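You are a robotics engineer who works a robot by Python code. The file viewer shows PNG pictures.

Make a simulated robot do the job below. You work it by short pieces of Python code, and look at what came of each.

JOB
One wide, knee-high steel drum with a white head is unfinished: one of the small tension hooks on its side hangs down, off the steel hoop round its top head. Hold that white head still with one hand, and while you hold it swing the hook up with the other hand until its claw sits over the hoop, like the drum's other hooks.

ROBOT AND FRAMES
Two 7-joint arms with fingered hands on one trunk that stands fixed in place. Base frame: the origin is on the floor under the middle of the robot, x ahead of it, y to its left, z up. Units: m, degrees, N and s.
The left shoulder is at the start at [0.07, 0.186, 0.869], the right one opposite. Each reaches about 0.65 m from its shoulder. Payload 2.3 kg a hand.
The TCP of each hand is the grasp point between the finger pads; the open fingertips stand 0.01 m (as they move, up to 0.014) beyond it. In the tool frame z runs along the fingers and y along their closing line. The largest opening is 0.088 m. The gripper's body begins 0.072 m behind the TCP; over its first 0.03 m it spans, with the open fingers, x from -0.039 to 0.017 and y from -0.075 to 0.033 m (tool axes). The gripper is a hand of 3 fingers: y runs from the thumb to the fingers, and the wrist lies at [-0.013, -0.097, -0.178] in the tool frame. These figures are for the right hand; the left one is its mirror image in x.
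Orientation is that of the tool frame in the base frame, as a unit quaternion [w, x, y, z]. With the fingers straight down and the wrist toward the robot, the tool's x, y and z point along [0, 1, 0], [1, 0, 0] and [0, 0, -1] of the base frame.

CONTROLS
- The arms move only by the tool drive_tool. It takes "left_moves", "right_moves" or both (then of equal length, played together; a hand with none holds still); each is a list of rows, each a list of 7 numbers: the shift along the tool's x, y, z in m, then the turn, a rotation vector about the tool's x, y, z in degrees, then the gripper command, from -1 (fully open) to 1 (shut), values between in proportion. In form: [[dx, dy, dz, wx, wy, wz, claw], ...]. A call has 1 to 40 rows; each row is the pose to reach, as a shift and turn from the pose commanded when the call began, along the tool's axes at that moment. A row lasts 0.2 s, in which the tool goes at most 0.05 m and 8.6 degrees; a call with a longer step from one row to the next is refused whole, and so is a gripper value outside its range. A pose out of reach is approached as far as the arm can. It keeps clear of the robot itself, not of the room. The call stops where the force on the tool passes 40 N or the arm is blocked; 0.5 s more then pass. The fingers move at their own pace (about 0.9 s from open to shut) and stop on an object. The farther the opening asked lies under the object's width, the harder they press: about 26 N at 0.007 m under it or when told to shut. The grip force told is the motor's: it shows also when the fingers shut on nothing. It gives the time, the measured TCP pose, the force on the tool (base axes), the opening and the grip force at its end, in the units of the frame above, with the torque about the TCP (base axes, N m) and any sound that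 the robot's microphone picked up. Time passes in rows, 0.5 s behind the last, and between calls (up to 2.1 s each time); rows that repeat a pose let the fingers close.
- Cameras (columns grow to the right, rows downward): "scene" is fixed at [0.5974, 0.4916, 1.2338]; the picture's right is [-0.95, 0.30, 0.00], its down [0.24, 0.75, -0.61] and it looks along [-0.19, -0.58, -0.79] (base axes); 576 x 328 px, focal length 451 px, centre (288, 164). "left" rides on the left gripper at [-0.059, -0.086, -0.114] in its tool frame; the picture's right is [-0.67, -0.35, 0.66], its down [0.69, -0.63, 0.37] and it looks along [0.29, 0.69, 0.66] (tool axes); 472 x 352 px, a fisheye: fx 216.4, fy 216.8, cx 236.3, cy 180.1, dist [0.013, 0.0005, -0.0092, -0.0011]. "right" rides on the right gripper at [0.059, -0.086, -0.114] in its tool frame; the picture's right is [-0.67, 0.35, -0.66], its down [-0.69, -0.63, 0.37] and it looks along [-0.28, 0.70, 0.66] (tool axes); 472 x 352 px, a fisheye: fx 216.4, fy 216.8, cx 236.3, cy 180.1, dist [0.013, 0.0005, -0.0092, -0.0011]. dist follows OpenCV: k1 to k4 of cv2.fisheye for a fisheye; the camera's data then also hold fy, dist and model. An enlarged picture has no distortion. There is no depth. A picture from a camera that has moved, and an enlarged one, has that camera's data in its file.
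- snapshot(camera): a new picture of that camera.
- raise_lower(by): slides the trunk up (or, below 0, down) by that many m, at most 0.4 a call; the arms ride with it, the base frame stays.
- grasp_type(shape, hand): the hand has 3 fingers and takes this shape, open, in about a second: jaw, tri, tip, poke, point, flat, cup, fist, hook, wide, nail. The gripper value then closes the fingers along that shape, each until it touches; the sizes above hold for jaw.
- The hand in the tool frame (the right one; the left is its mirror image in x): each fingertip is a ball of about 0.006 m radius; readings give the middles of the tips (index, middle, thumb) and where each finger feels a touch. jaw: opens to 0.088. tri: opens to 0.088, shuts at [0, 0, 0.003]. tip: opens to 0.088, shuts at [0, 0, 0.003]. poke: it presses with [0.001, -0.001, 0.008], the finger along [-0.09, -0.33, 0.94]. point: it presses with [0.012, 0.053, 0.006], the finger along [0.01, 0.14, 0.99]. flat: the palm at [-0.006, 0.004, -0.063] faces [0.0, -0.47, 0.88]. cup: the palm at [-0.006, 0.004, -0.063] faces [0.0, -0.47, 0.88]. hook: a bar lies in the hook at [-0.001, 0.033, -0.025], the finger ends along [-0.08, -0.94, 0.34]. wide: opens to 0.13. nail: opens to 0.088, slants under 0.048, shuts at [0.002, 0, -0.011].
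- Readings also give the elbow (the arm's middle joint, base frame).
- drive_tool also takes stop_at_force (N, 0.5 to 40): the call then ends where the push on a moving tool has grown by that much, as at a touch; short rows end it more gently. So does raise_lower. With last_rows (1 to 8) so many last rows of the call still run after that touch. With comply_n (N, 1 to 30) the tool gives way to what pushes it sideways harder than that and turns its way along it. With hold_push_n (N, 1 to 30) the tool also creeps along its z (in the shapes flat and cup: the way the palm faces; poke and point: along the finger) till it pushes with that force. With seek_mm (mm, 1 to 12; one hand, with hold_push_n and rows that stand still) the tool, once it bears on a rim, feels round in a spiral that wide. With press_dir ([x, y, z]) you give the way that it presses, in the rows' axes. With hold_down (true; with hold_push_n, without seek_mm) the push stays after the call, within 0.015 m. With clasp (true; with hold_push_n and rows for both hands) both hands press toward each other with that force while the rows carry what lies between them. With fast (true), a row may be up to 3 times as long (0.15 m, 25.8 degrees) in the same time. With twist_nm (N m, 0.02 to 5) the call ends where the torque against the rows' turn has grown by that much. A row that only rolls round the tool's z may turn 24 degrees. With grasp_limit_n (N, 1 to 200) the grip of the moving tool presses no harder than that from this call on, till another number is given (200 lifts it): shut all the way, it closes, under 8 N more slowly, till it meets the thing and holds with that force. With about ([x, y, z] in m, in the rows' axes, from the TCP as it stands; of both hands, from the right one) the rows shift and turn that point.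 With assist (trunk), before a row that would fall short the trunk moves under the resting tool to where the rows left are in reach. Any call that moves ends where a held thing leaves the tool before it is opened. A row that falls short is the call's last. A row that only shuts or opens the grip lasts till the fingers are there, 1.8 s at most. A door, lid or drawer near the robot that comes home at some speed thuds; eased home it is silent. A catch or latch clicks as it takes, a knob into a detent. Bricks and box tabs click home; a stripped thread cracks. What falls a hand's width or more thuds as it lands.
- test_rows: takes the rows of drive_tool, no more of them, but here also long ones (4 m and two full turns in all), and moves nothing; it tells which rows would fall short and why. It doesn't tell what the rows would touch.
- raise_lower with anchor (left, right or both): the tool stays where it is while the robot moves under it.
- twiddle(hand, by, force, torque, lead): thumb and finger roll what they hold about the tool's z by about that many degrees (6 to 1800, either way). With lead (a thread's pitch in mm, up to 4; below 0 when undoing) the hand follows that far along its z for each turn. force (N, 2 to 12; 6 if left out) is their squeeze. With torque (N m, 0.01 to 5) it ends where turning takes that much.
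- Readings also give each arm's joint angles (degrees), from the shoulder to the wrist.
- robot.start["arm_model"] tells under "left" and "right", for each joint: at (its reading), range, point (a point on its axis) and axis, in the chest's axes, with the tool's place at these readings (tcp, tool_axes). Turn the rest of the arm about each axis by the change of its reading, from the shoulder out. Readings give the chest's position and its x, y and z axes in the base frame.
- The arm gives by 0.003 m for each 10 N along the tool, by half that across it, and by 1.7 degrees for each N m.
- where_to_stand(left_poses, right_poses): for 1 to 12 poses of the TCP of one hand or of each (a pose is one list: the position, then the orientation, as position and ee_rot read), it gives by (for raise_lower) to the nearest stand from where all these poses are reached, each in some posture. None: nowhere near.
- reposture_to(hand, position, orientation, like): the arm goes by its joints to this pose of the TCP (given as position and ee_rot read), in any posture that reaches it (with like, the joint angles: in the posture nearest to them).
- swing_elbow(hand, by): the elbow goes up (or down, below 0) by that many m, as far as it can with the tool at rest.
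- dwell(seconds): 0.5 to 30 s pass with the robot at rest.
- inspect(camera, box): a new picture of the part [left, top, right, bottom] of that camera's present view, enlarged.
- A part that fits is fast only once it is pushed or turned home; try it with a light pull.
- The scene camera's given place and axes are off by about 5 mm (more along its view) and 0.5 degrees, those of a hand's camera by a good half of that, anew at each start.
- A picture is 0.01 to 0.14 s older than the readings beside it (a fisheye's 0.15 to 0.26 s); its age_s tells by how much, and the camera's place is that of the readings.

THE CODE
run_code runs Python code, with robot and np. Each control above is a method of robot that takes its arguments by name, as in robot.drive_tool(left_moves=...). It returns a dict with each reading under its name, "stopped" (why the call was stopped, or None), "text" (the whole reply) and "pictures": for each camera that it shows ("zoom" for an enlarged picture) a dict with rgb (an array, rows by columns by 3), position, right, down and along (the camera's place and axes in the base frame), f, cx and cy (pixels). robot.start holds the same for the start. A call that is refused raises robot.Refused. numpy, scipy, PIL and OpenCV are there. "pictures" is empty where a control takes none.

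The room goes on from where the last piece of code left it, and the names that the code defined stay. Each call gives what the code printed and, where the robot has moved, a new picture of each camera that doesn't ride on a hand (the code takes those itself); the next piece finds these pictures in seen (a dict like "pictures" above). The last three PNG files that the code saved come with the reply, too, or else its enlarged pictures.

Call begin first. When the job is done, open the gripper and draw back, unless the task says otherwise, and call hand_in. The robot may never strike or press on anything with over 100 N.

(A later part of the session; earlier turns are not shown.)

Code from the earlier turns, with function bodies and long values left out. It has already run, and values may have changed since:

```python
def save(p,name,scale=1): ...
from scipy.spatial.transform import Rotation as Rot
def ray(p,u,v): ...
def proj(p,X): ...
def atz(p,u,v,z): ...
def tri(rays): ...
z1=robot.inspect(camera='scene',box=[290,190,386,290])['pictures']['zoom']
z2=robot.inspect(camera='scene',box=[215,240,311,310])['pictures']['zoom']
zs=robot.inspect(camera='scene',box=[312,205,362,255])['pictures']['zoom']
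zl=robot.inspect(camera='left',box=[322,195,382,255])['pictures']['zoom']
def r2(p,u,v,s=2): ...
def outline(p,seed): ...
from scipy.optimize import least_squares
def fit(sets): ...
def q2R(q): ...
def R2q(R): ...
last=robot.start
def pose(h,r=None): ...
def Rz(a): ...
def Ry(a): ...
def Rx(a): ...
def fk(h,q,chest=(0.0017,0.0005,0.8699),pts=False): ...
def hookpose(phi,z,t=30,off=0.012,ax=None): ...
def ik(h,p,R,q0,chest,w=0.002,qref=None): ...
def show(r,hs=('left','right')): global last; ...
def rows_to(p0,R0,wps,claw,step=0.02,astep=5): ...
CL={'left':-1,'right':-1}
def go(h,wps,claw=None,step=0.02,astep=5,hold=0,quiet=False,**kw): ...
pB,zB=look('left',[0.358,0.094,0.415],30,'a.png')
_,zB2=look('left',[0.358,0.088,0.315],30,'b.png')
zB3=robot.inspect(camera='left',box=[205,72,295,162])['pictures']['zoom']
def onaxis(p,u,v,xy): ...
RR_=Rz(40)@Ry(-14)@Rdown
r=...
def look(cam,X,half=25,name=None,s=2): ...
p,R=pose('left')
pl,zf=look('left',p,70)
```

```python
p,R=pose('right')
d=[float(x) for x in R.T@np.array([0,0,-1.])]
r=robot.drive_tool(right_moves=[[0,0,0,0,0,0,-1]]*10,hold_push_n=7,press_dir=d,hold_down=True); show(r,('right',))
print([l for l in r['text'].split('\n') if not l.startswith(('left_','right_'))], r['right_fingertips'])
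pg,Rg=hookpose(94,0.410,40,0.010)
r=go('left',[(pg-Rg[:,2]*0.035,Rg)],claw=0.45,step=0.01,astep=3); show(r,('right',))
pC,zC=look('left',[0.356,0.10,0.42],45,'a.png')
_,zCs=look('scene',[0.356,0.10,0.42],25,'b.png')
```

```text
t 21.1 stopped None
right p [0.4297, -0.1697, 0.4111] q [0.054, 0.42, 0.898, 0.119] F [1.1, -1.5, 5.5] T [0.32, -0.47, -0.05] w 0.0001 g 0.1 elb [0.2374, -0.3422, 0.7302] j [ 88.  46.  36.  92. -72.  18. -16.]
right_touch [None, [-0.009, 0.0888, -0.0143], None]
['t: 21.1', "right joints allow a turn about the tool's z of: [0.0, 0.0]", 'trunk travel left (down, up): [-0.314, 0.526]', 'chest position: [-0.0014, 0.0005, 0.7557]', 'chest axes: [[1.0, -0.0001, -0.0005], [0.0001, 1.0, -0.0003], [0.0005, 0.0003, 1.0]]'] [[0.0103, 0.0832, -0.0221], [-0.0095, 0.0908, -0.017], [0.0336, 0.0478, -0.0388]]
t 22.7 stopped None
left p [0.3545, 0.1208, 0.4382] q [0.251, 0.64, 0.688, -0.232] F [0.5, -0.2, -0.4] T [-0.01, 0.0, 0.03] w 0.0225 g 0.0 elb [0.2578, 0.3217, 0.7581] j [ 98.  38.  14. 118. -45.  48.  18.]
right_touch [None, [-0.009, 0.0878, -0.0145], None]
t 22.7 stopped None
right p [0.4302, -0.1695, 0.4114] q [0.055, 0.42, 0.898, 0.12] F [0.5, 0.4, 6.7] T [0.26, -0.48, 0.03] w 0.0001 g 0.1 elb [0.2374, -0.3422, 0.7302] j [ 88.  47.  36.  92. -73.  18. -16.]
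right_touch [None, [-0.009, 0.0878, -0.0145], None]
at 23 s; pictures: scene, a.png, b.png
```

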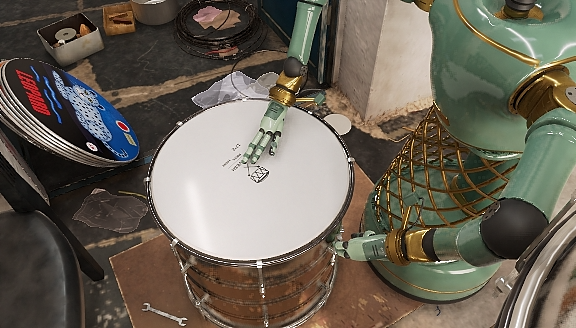

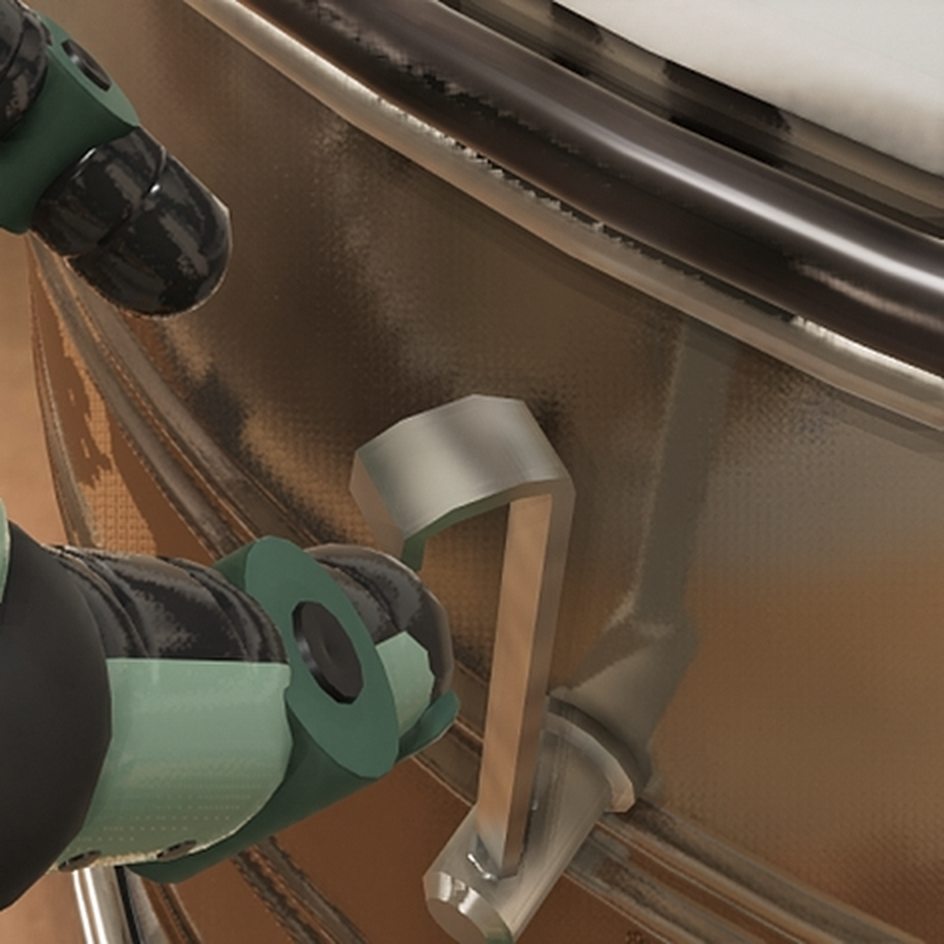

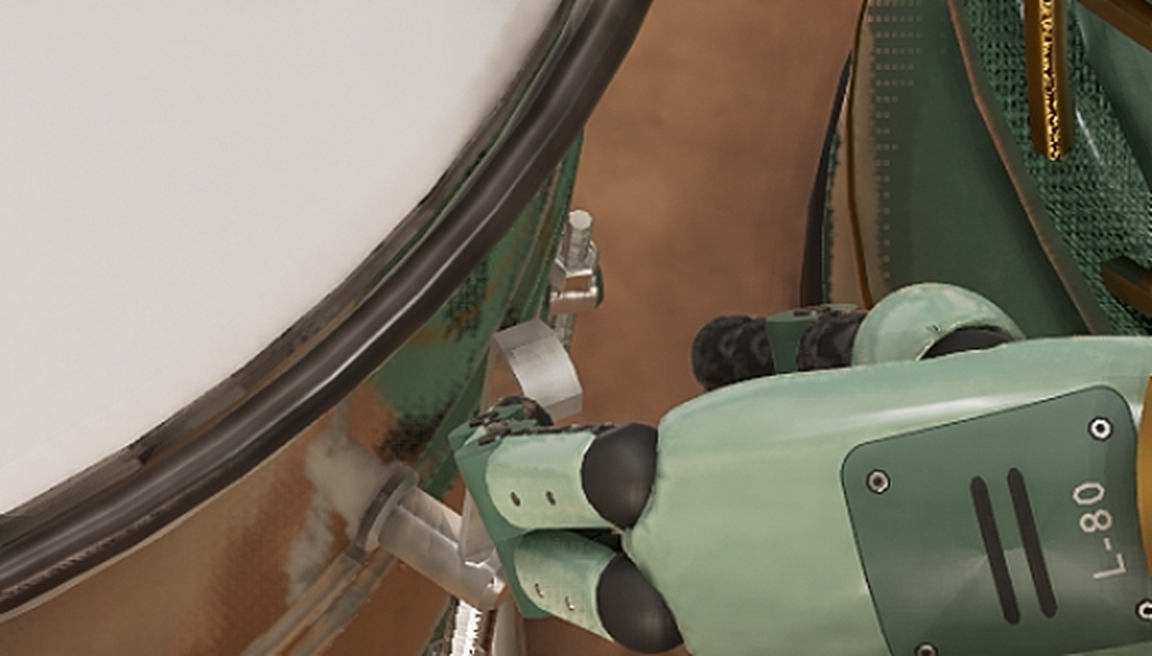

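```python
pL,RL=pose('left'); tipsC=[pL+RL@np.array(t) for t in last['left_fingertips']]
for t in tipsC: print(proj(zC,t)*2+.5, proj(zCs,t)*2+.5)
Rstart=q2R(robot.start['left_ee_rot']); RB=q2R([0.183,0.684,0.682,-0.183])
def corr(p,x,Rt=None):
    q=dict(p)
    if Rt is None: dp=x[:3]; dR=Rot.from_rotvec(x[3:6]).as_matrix()
    else: dp=Rt@x[:3]; dR=Rot.from_rotvec(Rt@x[3:6]).as_matrix()
    q['position']=np.array(p['position'])+dp
    for k in ('right','down','along'): q[k]=dR@np.array(p[k])
    return q
def hookpts(h):
    ax,ay,z,phi,w,L,dz=h; u=np.array([np.cos(phi),np.sin(phi),0]); v=np.array([np.sin(phi),-np.cos(phi),0]); o=np.array([ax,ay,z])
    return {'backfar':o+v*w/2,'backnear':o-v*w/2,'frontfar':o+u*L+v*w/2+[0,0,dz],'frontnear':o+u*L-v*w/2+[0,0,dz]}
obs=[(zl,Rstart,{'backfar':(612,433),'backnear':(683,482),'frontfar':(497,517),'frontnear':(567,580)}),
     (zB,RB,{'backfar':(458,410),'backnear':(551,483),'frontfar':(264,503),'frontnear':(361,587)}),
     (zC,RL,{'backfar':(523,399),'backnear':(571,476),'frontfar':(356,454),'frontnear':(404,540),'idx':(164,248)}),
     (zs,None,{'backfar':(560,388),'backnear':(606,371),'frontfar':(598,462),'frontnear':(648,445)}),
     (zCs,None,{'backfar':(492,336),'backnear':(540,318),'frontnear':(582,393),'thumb':(728,353)})]
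def res(x,pr=False):
    P=hookpts(x[12:]); P['idx']=tipsC[0]; P['thumb']=tipsC[2]; out=[]
    for p,Rt,o in obs:
        q=corr(p,x[:6] if Rt is not None else x[6:12],Rt)
        for k,uv in o.items():
            oo,d=r2(q,*uv); e=np.cross(P[k]-oo,d); out+=list(e/0.0007)
            if pr: print(k,round(np.linalg.norm(e)*1000,2),end=' ')
    out+=list(x[:3]/0.002)+list(x[3:6]/0.004)+list(x[6:9]/0.005)+list(x[9:12]/0.008)
    return np.array(out)
s=least_squares(res,np.r_[np.zeros(12),0.356,0.089,0.412,1.64,0.009,0.016,0],x_scale=0.001); XC=s.x
res(XC,True); print(); print(XC[:6],XC[6:12],XC[12:],np.degrees(XC[15]))
J=s.jac; print(np.sqrt(np.diag(np.linalg.inv(J.T@J)))[12:])
```

```text
[145.6952 244.604 ] [540.8103 428.8287]
[-259.2872  345.6967] [785.9238 473.9974]
[345.884  619.4578] [759.0084 343.108 ]
backfar 0.52 backnear 0.84 frontfar 0.17 frontnear 0.38 backfar 0.64 backnear 0.77 frontfar 0.86 frontnear 0.34 backfar 0.41 backnear 0.25 frontfar 0.49 frontnear 0.8 idx 0.38 backfar 0.46 backnear 0.23 frontfar 0.39 frontnear 0.16 backfar 0.19 backnear 0.13 frontnear 0.19 thumb 0.22 
[ 0.0018  0.0029  0.0031 -0.0016  0.0075  0.0034] [-0.0014  0.0006  0.0008 -0.0007  0.0033 -0.0018] [0.3584 0.0929 0.4157 1.6421 0.0084 0.015  0.0011] 94.08775111518946
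[0.0006 0.0006 0.0009 0.0215 0.0004 0.0004 0.0008]
at 23 s; pictures: none, as the robot has not moved
```

```python
B=np.array([0.3577,0.1022,0.4138])
pg=B-Rg[:,2]*0.003
r=go('left',[(pg-Rg[:,2]*0.010,Rg)],claw=0.55,step=0.003,astep=3,stop_at_force=3); show(r,('right',))
pD,zD=look('left',[0.358,0.10,0.42],35,'a.png')
_,zDs=look('scene',[0.358,0.10,0.42],25,'b.png')
pL2,RL2=pose('left'); tipsD=[pL2+RL2@np.array(t) for t in last['left_fingertips']]; print(tipsD)
zc=corr(zD,XC[:6],RL2)
for k,v in hookpts(XC[12:]).items(): print(k,proj(zc,v)*2+.5)
for t in tipsD: print(proj(zc,t)*2+.5)
```

```text
t 24.2 stopped None
left p [0.3576, 0.1102, 0.4239] q [0.251, 0.64, 0.688, -0.232] F [-0.1, -0.4, 0.1] T [0.0, 0.03, 0.02] w 0.0219 g 0.0 elb [0.2644, 0.3102, 0.7471] j [ 93.  35.  16. 114. -44.  49.  18.]
right_touch [None, [-0.0089, 0.0877, -0.0126], None]
t 24.2 stopped None
right p [0.4315, -0.1687, 0.4115] q [0.055, 0.42, 0.898, 0.12] F [0.5, 0.9, 7.7] T [0.34, -0.51, 0.01] w 0.0001 g 0.2 elb [0.2374, -0.3422, 0.7302] j [ 88.  47.  36.  92. -73.  18. -16.]
right_touch [None, [-0.0089, 0.0877, -0.0126], None]
[array([0.3739, 0.1092, 0.4209]), array([0.3523, 0.1406, 0.4498]), array([0.3408, 0.1077, 0.4218])]
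backfar [568.5033 408.2483]
backnear [636.9829 519.1905]
frontfar [327.5473 483.6723]
frontnear [388.2699 600.3924]
[238.0763 281.8147]
[-335.5316  400.33  ]
[465.9406 741.7935]
at 24 s; pictures: scene, a.png, b.png
```

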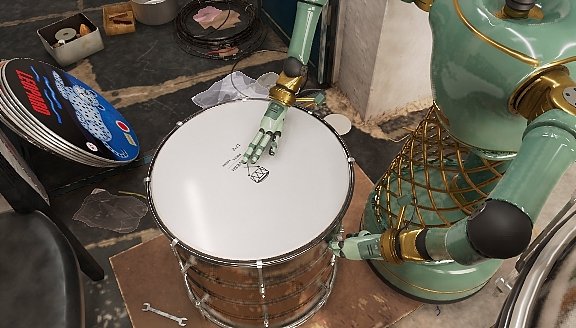

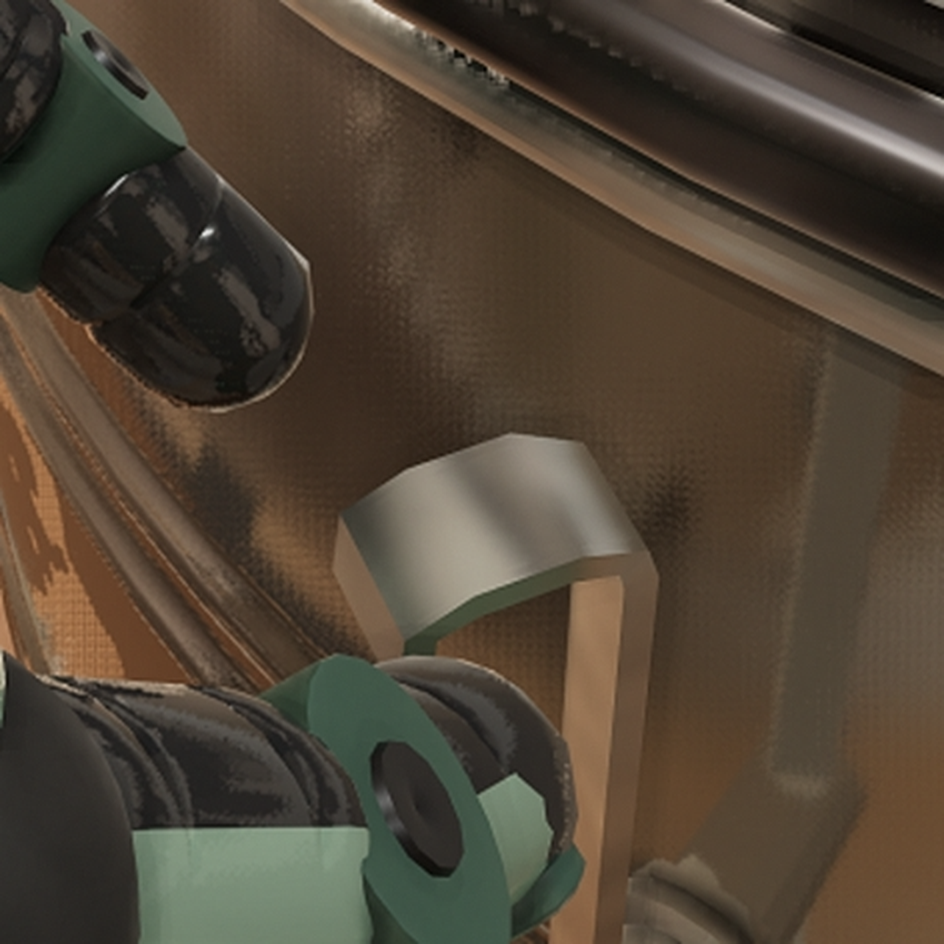

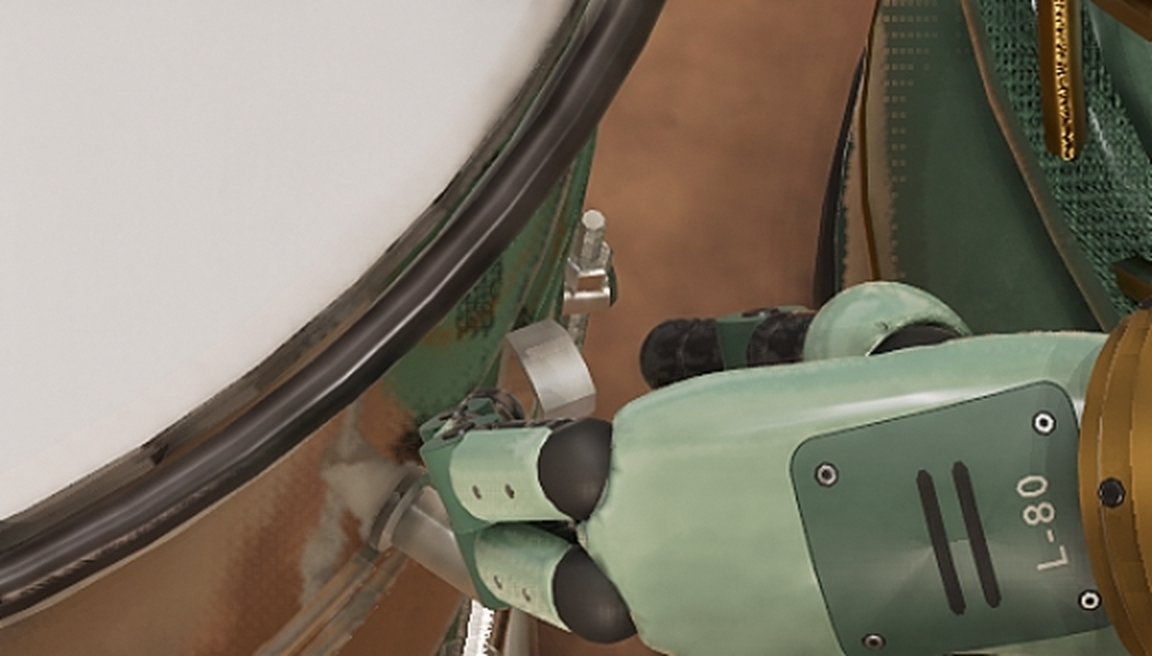

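```python
obs+= [(zD,RL2,{'backfar':(583,443),'backnear':(648,550),'frontfar':(341,518),'frontnear':(404,640),'idx2':(222,318),'thumb2':(468,762)}),
       (zDs,None,{'backfar':(504,337),'backnear':(553,319),'frontnear':(595,394),'thumb2':(676,355)})]
EX={'idx':tipsC[0],'thumb':tipsC[2],'idx2':tipsD[0],'thumb2':tipsD[2]}
def res(x,pr=False):
    P=hookpts(x[12:]); P.update(EX); out=[]
    for p,Rt,o in obs:
        q=corr(p,x[:6] if Rt is not None else x[6:12],Rt)
        for k,uv in o.items():
            oo,d=r2(q,*uv); e=np.cross(P[k]-oo,d); out+=list(e/0.0007)
            if pr: print(k,round(np.linalg.norm(e)*1000,2),end=' ')
    out+=list(x[:3]/0.002)+list(x[3:6]/0.004)+list(x[6:9]/0.005)+list(x[9:12]/0.008)
    return np.array(out)
s=least_squares(res,XC,x_scale=0.001); XC=s.x
res(XC,True); print(); print(XC[:6],XC[6:12],XC[12:],np.degrees(XC[15]))
print(last['left_fingertips'])
```

```text
backfar 0.52 backnear 0.76 frontfar 0.25 frontnear 0.4 backfar 1.07 backnear 1.17 frontfar 1.32 frontnear 0.79 backfar 0.41 backnear 0.51 frontfar 0.41 frontnear 0.12 idx 0.87 backfar 0.46 backnear 0.21 frontfar 0.33 frontnear 0.09 backfar 0.17 backnear 0.1 frontnear 0.11 thumb 0.45 backfar 1.33 backnear 0.96 frontfar 1.19 frontnear 1.4 idx2 1.37 thumb2 0.14 backfar 0.31 backnear 0.26 frontnear 0.18 thumb2 0.54 
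[0.0015 0.0042 0.0031 0.002  0.0083 0.0058] [-0.0014  0.0009  0.0009 -0.0016  0.0023 -0.0033] [0.3585 0.0925 0.4155 1.6403 0.0084 0.015  0.0011] 93.9845359677556
[[0.0003, 0.0162, 0.0037], [0.0069, -0.003, -0.0396], [0.0004, -0.0169, 0.0024]]
at 24 s; pictures: none, as the robot has not moved
```

```python
B=np.array([0.3579,0.1012,0.4134])
pg=B-Rg[:,2]*0.003
r=go('left',[(pg,Rg)],step=0.002,astep=3,stop_at_force=3,hold=1)
pE,zE=look('left',[0.358,0.10,0.42],35,'a.png')
print(pg)
if r['stopped'] is None:
    r=robot.drive_tool(left_moves=[[0,0,0,0,0,0,1]]*3,grasp_limit_n=6); CL['left']=1; show(r)
    print(r['left_fingertips'])
    pF,zF=look('left',[0.358,0.10,0.42],35,'b.png')
    _,zFs=look('scene',[0.358,0.10,0.42],25,'c.png')
```

```text
t 25.9 stopped None
left p [0.3573, 0.1055, 0.4137] q [0.25, 0.644, 0.684, -0.234] F [-0.4, -0.1, 0.1] T [0.0, 0.02, 0.02] w 0.0219 g 0.1 elb [0.2643, 0.3075, 0.737] j [ 91.  33.  17. 112. -44.  49.  18.]
right_touch [None, [-0.0091, 0.0876, -0.0134], None]
[0.3578 0.1031 0.4157]
t 27.6 stopped None
left p [0.3576, 0.1054, 0.4135] q [0.25, 0.644, 0.684, -0.234] F [0.6, -0.4, -0.8] T [0.0, 0.01, -0.01] w 0.0057 g 3.0 elb [0.2643, 0.3075, 0.737] j [ 91.  33.  17. 112. -44.  49.  19.]
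right p [0.4317, -0.1687, 0.412] q [0.055, 0.42, 0.898, 0.12] F [0.9, 1.1, 7.3] T [0.34, -0.47, 0.01] w 0.0001 g 0.1 elb [0.2374, -0.3422, 0.7302] j [ 88.  47.  36.  92. -73.  18. -16.]
left_touch [[-0.0011, 0.0046, -0.0001], None, [-0.0003, -0.003, -0.0012]]
right_touch [None, [-0.0088, 0.0877, -0.0129], None]
[[-0.0014, 0.0076, 0.0027], [0.0068, -0.0029, -0.0433], [0.0005, -0.007, 0.002]]
at 28 s; pictures: scene, a.png, b.png, c.png
```

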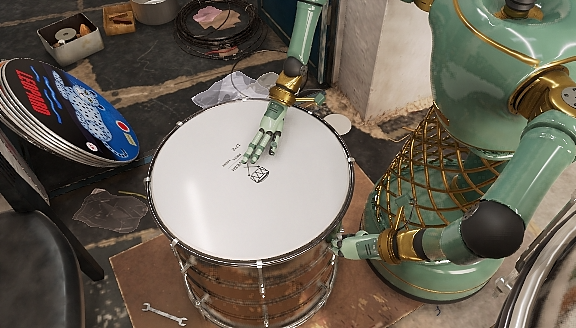

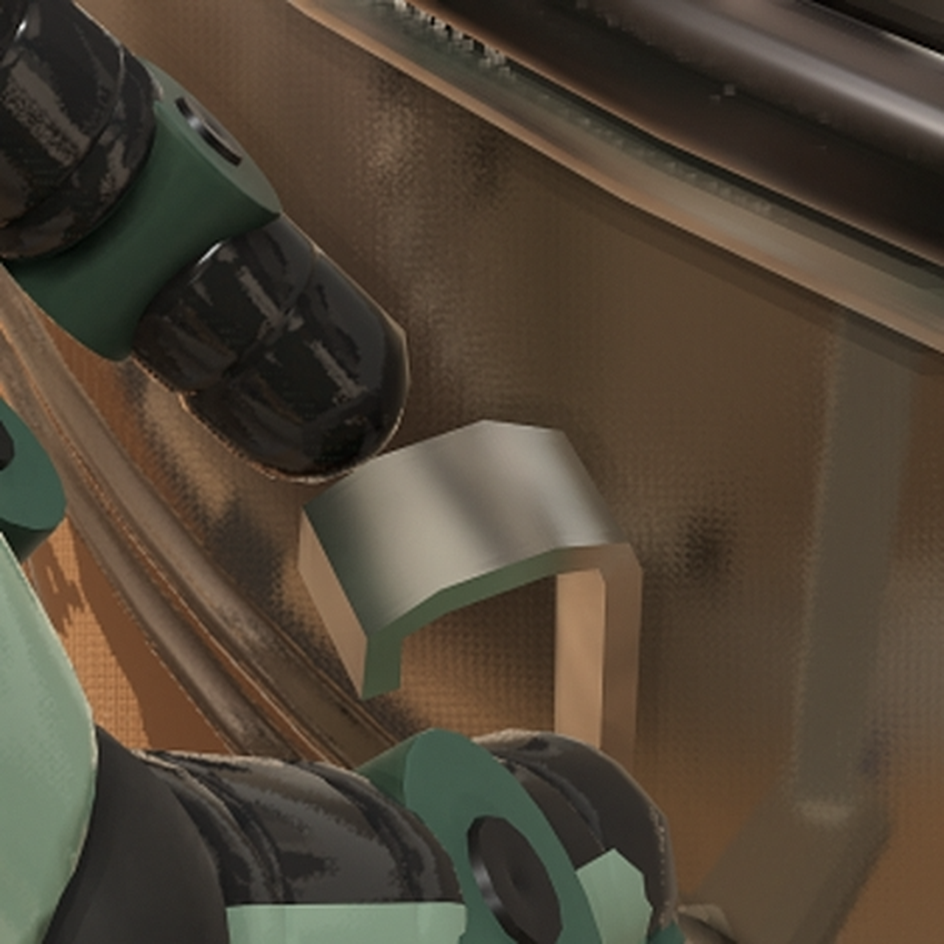

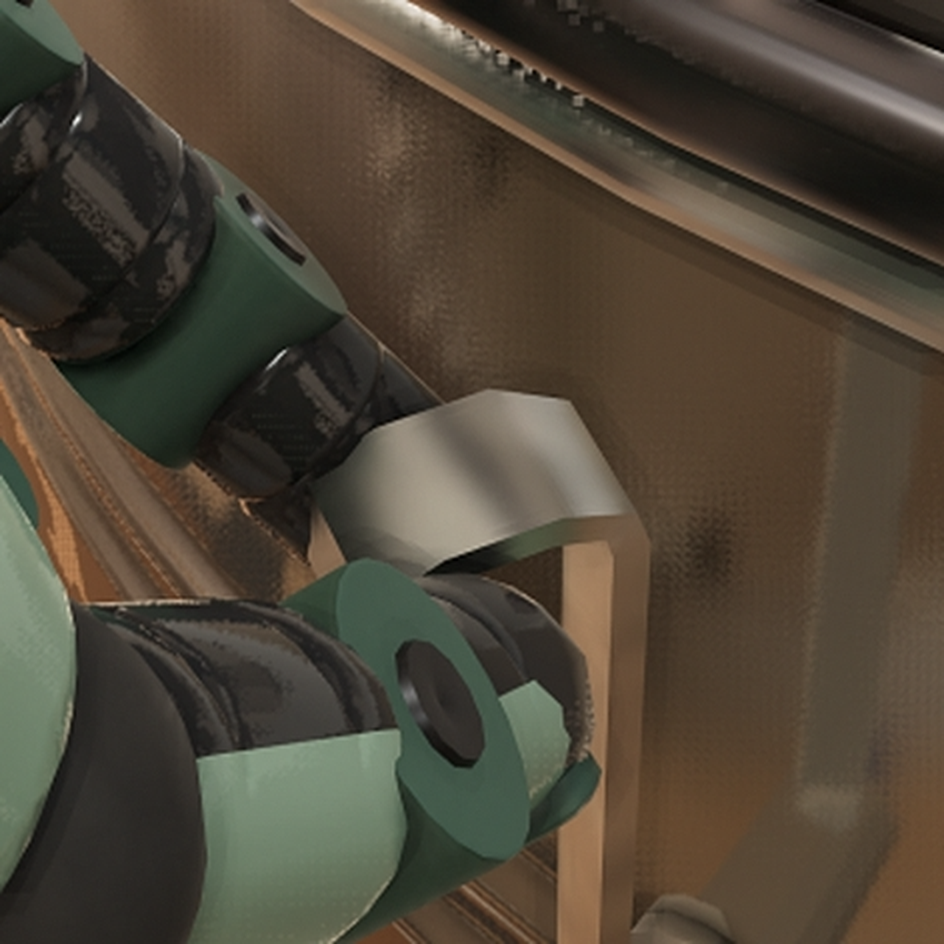

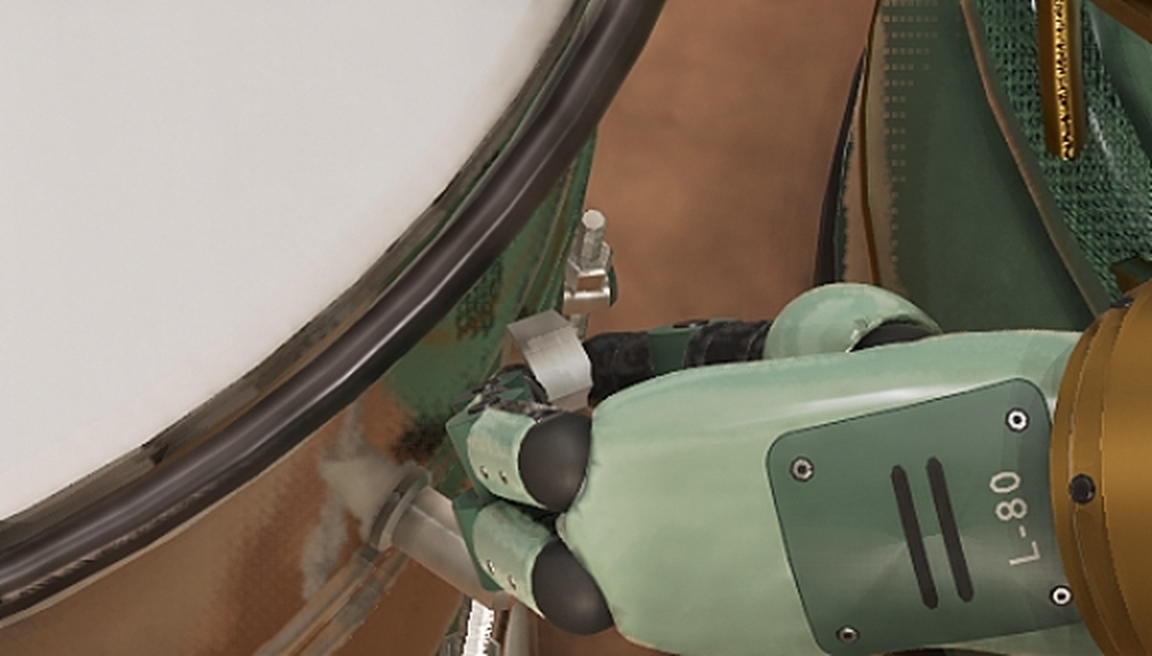

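```python
def rel(h,d,n,claw=None,hold=0,**kw):
    if claw is not None: CL[h]=claw
    p,R=pose(h); dl=R.T@np.array(d,float)
    rows=[[float(x) for x in np.r_[dl*i/n,0,0,0,CL[h]]] for i in range(1,n+1)]
    rows+=[rows[-1]]*hold
    r=robot.drive_tool(**{h+'_moves':rows},**kw); show(r,(h,)); print(r[h+'_fingertips'],'rightF',r['right_force']); return r
r=rel('left',[0,0,0.02],10,stop_at_force=3,hold=1)
p,R=pose('left')
_,z=look('left',p+[0,-0.005,0],50,'a.png')
_,z=look('scene',p,25,'b.png')
```

```text
t 30.0 stopped None
left p [0.3589, 0.1044, 0.4344] q [0.249, 0.644, 0.684, -0.234] F [0.0, -0.8, -0.8] T [0.02, 0.02, 0.02] w 0.0016 g 3.3 elb [0.2643, 0.3101, 0.7539] j [ 96.  34.  16. 117. -42.  49.  17.]
left_touch [[-0.0014, 0.0044, -0.0012], None, [0.0, -0.0028, -0.0009]]
right_touch [None, [-0.0092, 0.0874, -0.0129], None]
[[-0.0011, 0.0067, 0.0032], [0.007, -0.0029, -0.0451], [0.0005, -0.007, 0.002]] rightF [0.5, 1.2, 7.2]
at 30 s; pictures: scene, a.png, b.png
```

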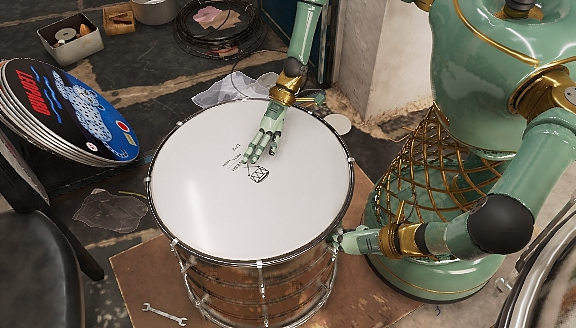

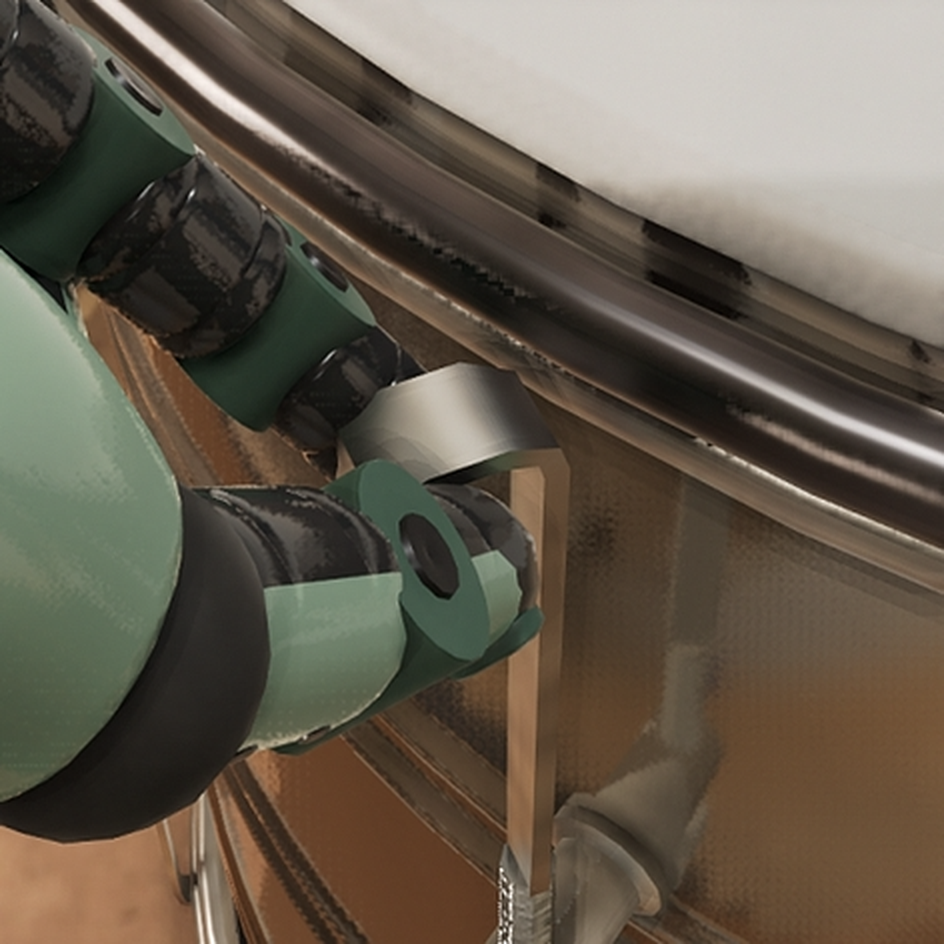

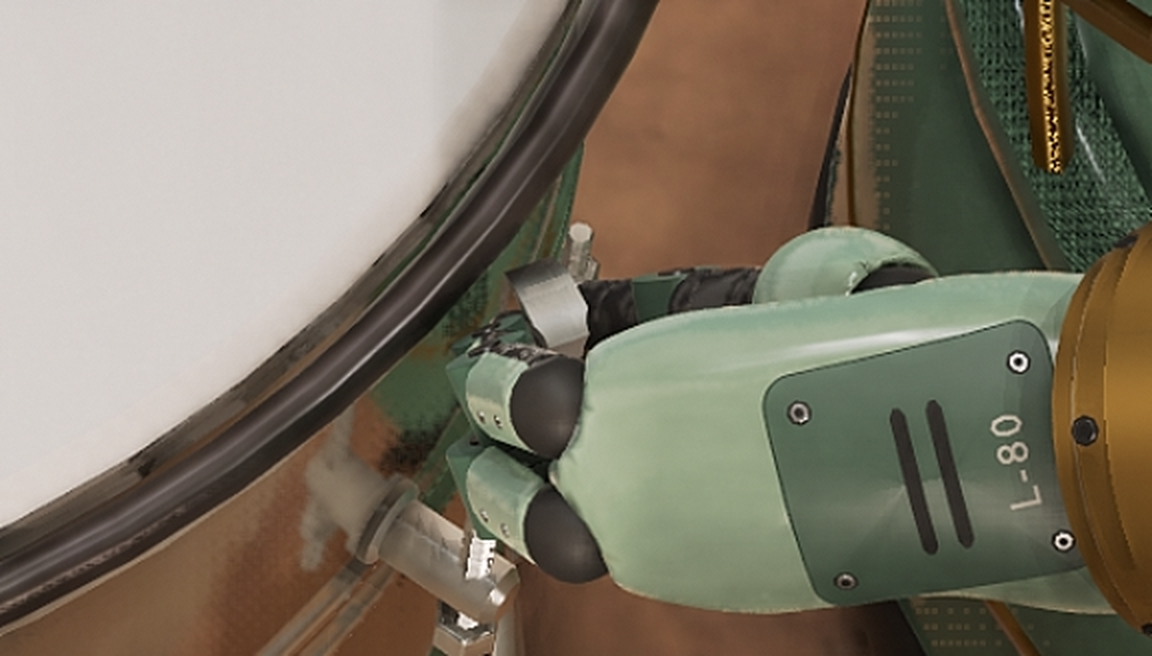

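```python
r=rel('left',[-0.0005,0,0.024],16,stop_at_force=2.5,hold=1)
p,R=pose('left')
pG,zG=look('left',p+[0,-0.005,0],45,'a.png')
_,zGs=look('scene',p+[0,0,-0.04],30,'b.png')
_,zGr=look('right',p+[0,-0.01,0],25,'c.png')
```

```text
t 31.7 stopped stopped in row 6 (left hand): the force on the tool changed by as much as was asked; the commanded pose now lies on the row's line, as far along as the tool got
left p [0.358, 0.103, 0.4404] q [0.249, 0.644, 0.684, -0.234] F [0.4, -0.5, -3.1] T [0.0, 0.01, -0.01] w 0.0016 g 3.6 elb [0.2615, 0.3115, 0.7622] j [ 98.  34.  15. 119. -41.  49.  17.]
left_touch [[-0.001, 0.0058, -0.0021], None, [-0.0021, -0.0024, -0.0016]]
right_touch [None, [-0.009, 0.088, -0.0131], None]
[[-0.0011, 0.0067, 0.0032], [0.007, -0.0029, -0.0451], [-0.0012, -0.0066, 0.0022]] rightF [-0.1, 1.0, 8.3]
at 32 s; pictures: scene, a.png, b.png, c.png
```

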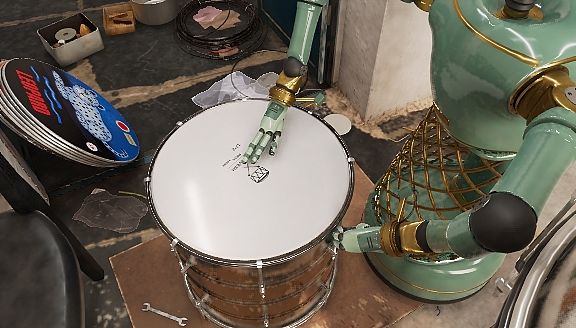

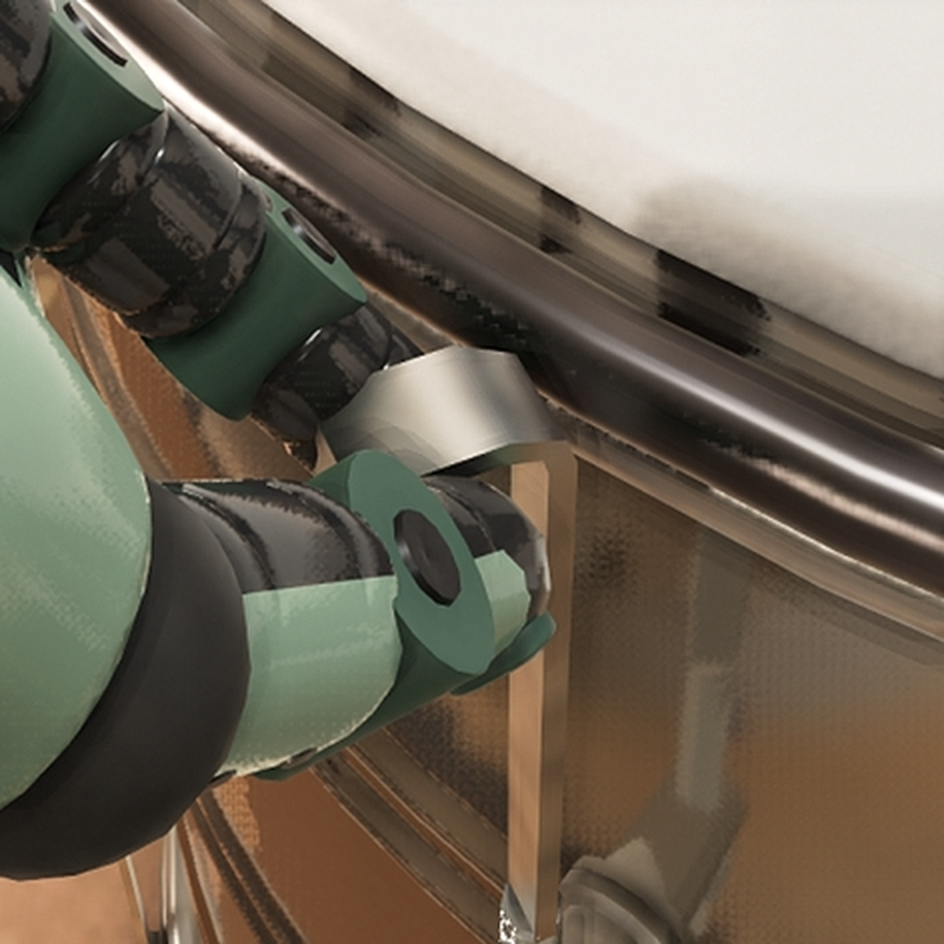

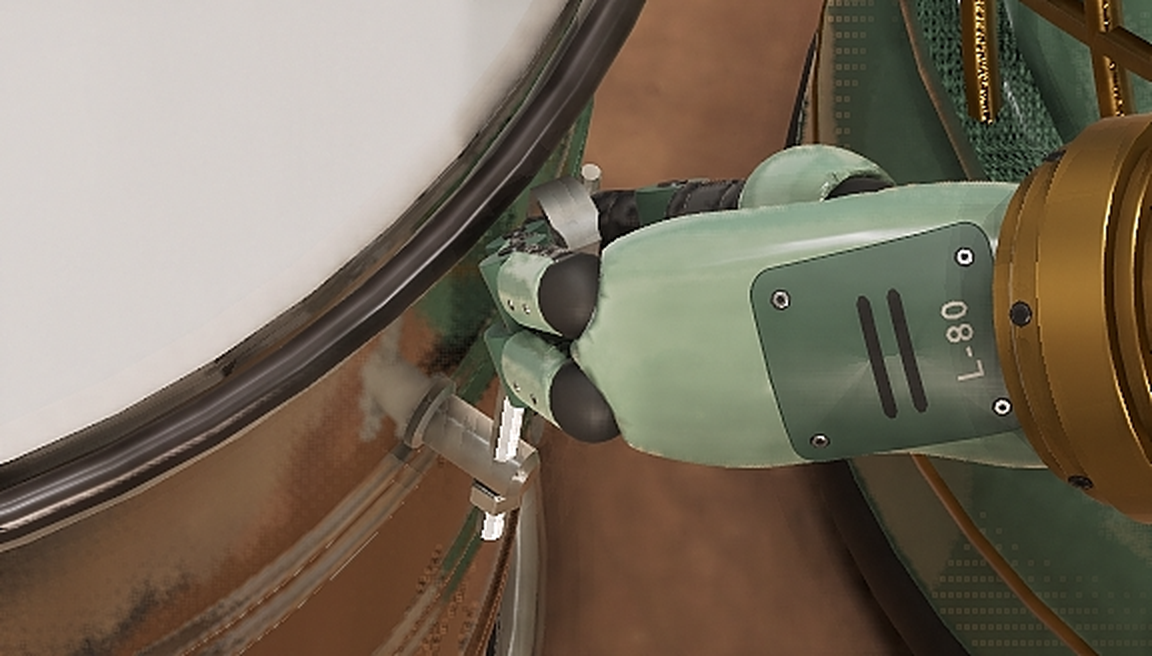

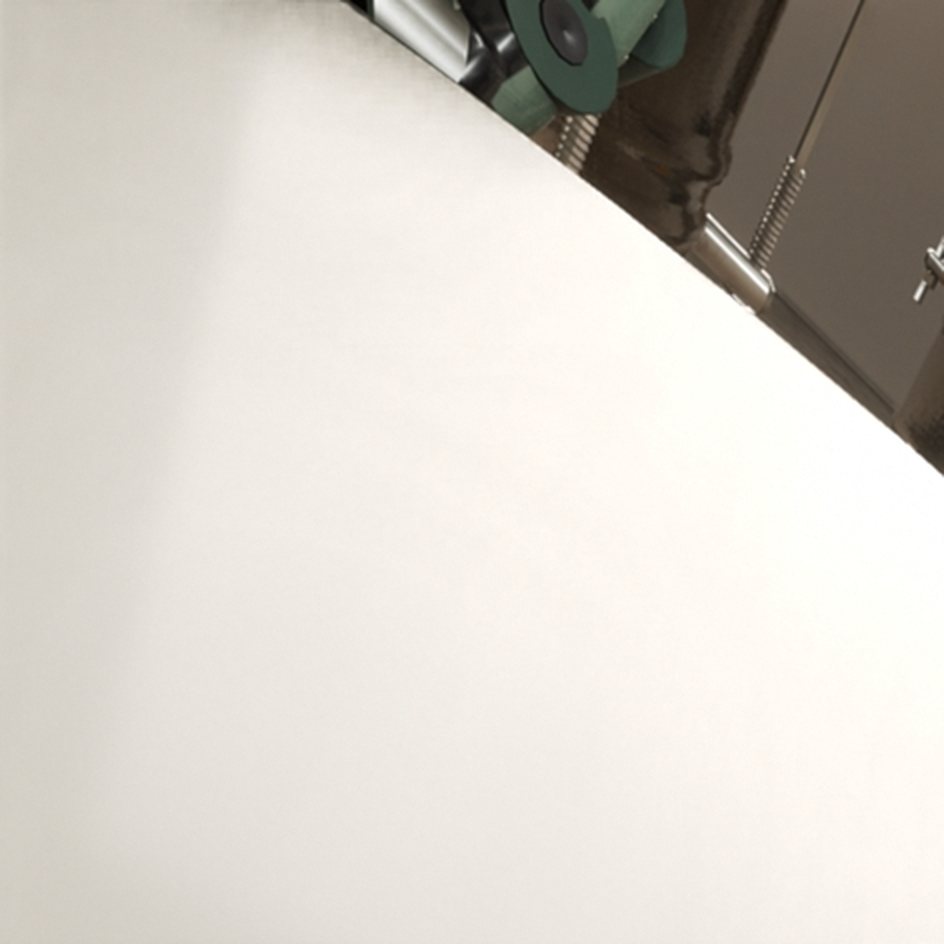

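```python
pH,zH=look('left',[0.3583,0.094,0.325],30,'a.png')
_,zHs=look('scene',[0.3583,0.094,0.335],14,'b.png')
C=np.array([0.489,-0.100])
ang0=np.arctan2(0.094-C[1],0.3584-C[0]); print(np.degrees(ang0),np.hypot(0.094-C[1],0.3584-C[0]))
a=ang0-np.pi/4
_,zH2=look('left',[C[0]+0.23*np.cos(a),C[1]+0.23*np.sin(a),0.44],25,'c.png')
```

```text
123.94827730798853 0.23386397755960622
at 32 s; pictures: a.png, b.png, c.png
```

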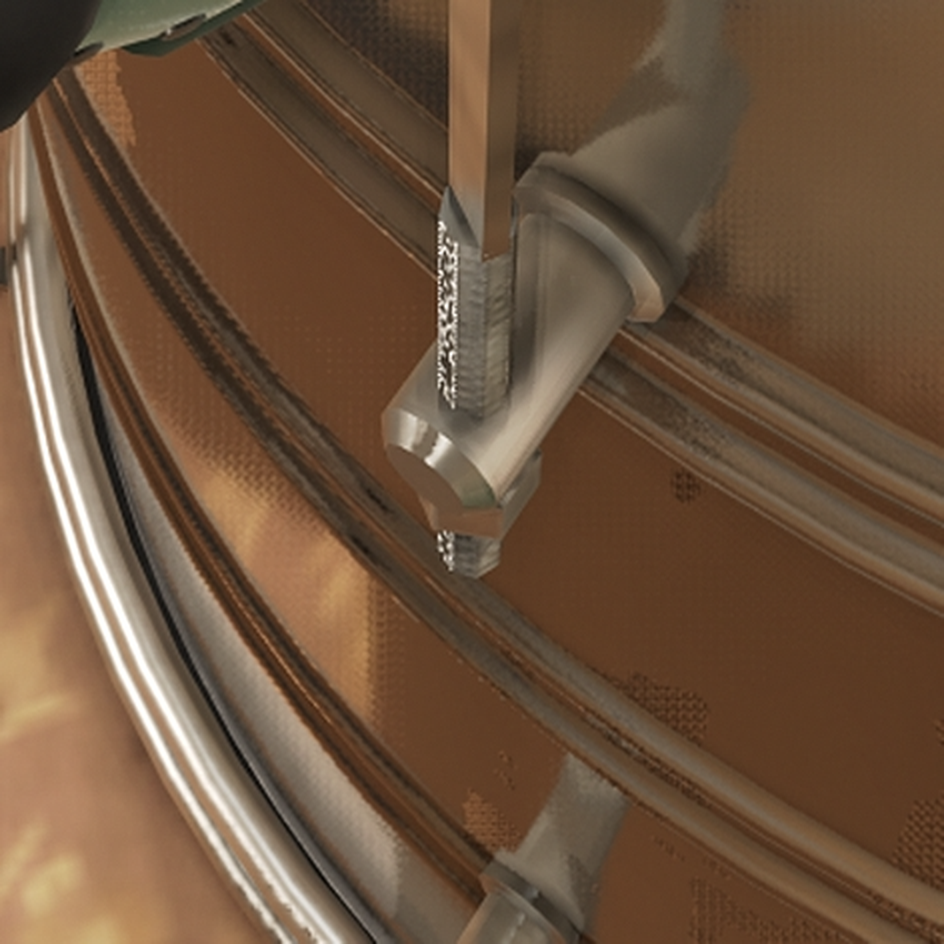

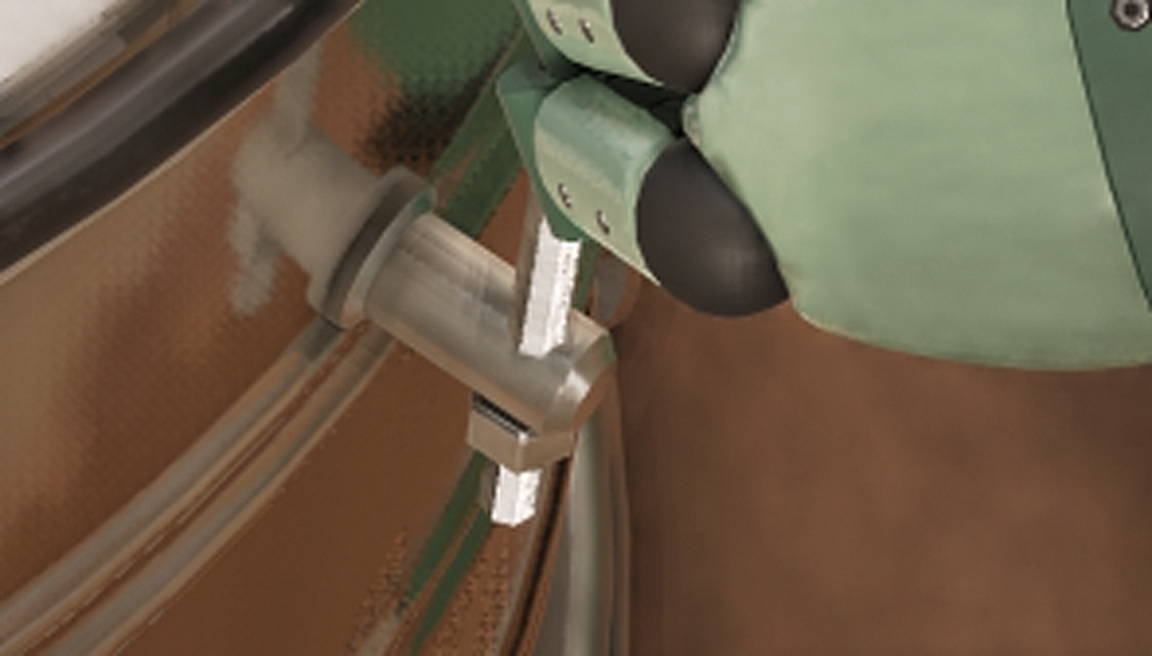

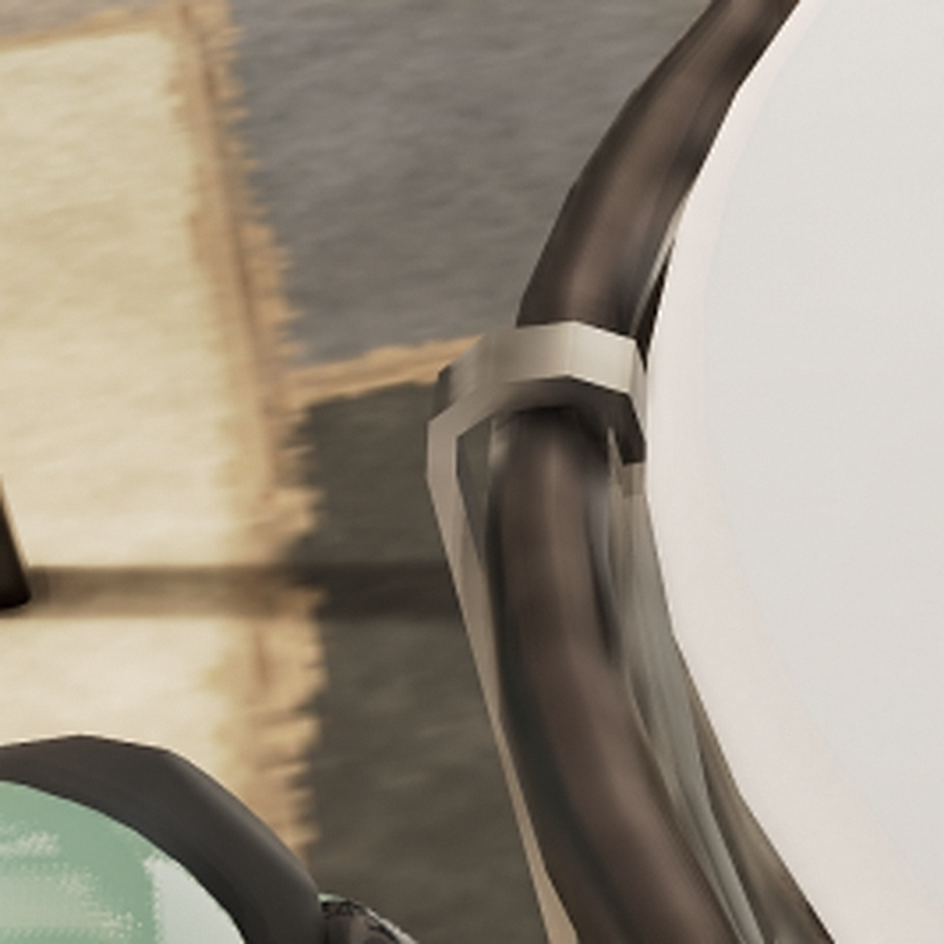

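```python
pL3,RL3=pose('left')
cH=corr(zH,XC[:6],RL3); cHs=corr(zHs,XC[6:12]); cH2=corr(zH2,XC[:6],RL3); cB3=corr(zB3,XC[:6],RB); cz2=corr(z2,XC[6:12]); cB2=corr(zB2,XC[:6],RB); cz1=corr(z1,XC[6:12])
print('rod tip now',tri([r2(cH,468,560),r2(cHs,512,512)]))
print('entry',tri([r2(cH,478,410),r2(cHs,543,345)]))
AX=np.array([0.3584,0.0937])
print('now: rodtop',onaxis(cH,478,235,AX),'entry',onaxis(cH,478,410,AX),'tip',onaxis(cH,468,560,AX))
print('before: entry',onaxis(cB2,438,335,AX),'nut top',onaxis(cB2,400,552,AX),'tip',onaxis(cB2,385,668,AX))
print('scene now tip',onaxis(cHs,512,512,AX),'entry',onaxis(cHs,543,345,AX),'before tip',onaxis(cz1,539,489,AX))
print('seated entry',tri([r2(cB3,360,793),r2(cz2,570,478)]),'rodtop',tri([r2(cB3,323,645),r2(cz2,562,402)]))
print('seated front-top near corner',tri([r2(cB3,305,165),r2(cH2,632,393),r2(cz2,562,184)]))
print('seated lip bottom near corner',tri([r2(cB3,315,203),r2(cH2,644,460)]))
X,_=tri([r2(cB3,360,793),r2(cz2,570,478)])
print(onaxis(cB3,323,645,X[:2]),onaxis(cB3,360,793,X[:2]),onaxis(cB3,378,850,X[:2]),onaxis(cB3,203,190,X[:2]))
cG=corr(zG,XC[:6],RL3)
print('loose back corners',onaxis(cG,515,352,[0.3627,0.0928]),onaxis(cG,566,440,[0.3543,0.0922]))
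```

```text
rod tip now (array([0.3585, 0.0952, 0.3047]), [np.float64(0.0006084604724563955), np.float64(0.0006084604724562832)])
entry (array([0.3581, 0.0943, 0.3379]), [np.float64(0.000502733986241327), np.float64(0.0005027339862413845)])
now: rodtop [0.3587 0.0943 0.3672] entry [0.3587 0.0944 0.3355] tip [0.359  0.0954 0.3022]
before: entry [0.3586 0.0939 0.3399] nut top [0.3593 0.0947 0.2996] tip [0.3594 0.0949 0.2739]
scene now tip [0.3583 0.0938 0.3028] entry [0.3582 0.0938 0.3378] before tip [0.3582 0.0938 0.2738]
seated entry (array([0.5337, 0.1304, 0.3426]), [np.float64(0.002309248133817147), np.float64(0.0023092481338171707)]) rodtop (array([0.5328, 0.1281, 0.3745]), [np.float64(0.0008495835827659348), np.float64(0.0008495835827659712)])
seated front-top near corner (array([0.5255, 0.1138, 0.4493]), [np.float64(0.0014355314889342619), np.float64(0.0006139750645975758), np.float64(0.0020286814355475274)])
seated lip bottom near corner (array([0.5205, 0.1138, 0.4467]), [np.float64(5.6865582844634174e-05), np.float64(5.6865582844555475e-05)])
[0.533  0.1273 0.3747] [0.5333 0.1284 0.3439] [0.5333 0.1283 0.3307] [0.5326 0.1253 0.4493]
loose back corners [0.363  0.0935 0.4458] [0.3547 0.0931 0.4458]
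at 32 s; pictures: none, as the robot has not moved
```

```python
r=rel('left',[0,0.001,-0.021],10,stop_at_force=4,hold=1)
p,R=pose('left')
_,zI=look('left',[0.358,0.098,0.425],35,'a.png')
r=rel('left',[0,0,0],1,claw=0.55,hold=3)
_,zJ=look('left',[0.358,0.098,0.425],35,'b.png')
_,zJs=look('scene',[0.3583,0.094,0.36],25,'c.png')
```

```text
t 34.9 stopped stopped in row 11 (left hand): the force on the tool changed by as much as was asked; the commanded pose now lies on the row's line, as far along as the tool got
left p [0.3557, 0.105, 0.4188] q [0.25, 0.644, 0.684, -0.234] F [-0.1, 0.2, -0.5] T [0.0, 0.01, -0.01] w 0.0012 g 6.6 elb [0.2677, 0.307, 0.7424] j [ 92.  34.  17. 114. -43.  49.  18.]
right_touch [None, [-0.0087, 0.0876, -0.0141], None]
[[-0.0011, 0.0044, 0.0031], [0.0068, -0.0017, -0.0488], [0.0005, -0.0039, 0.0016]] rightF [0.6, 0.5, 7.2]
t 36.5 stopped None
left p [0.3558, 0.1047, 0.4187] q [0.251, 0.644, 0.684, -0.234] F [0.1, -0.4, 0.2] T [-0.02, -0.01, 0.0] w 0.0185 g 0.0 elb [0.2677, 0.307, 0.7424] j [ 92.  34.  17. 114. -43.  49.  18.]
right_touch [None, [-0.0088, 0.0883, -0.0125], None]
[[-0.0006, 0.0152, 0.0043], [0.0075, -0.0038, -0.0399], [-0.0005, -0.0157, 0.0025]] rightF [-0.9, 0.7, 6.8]
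at 37 s; pictures: scene, a.png, b.png, c.png
```

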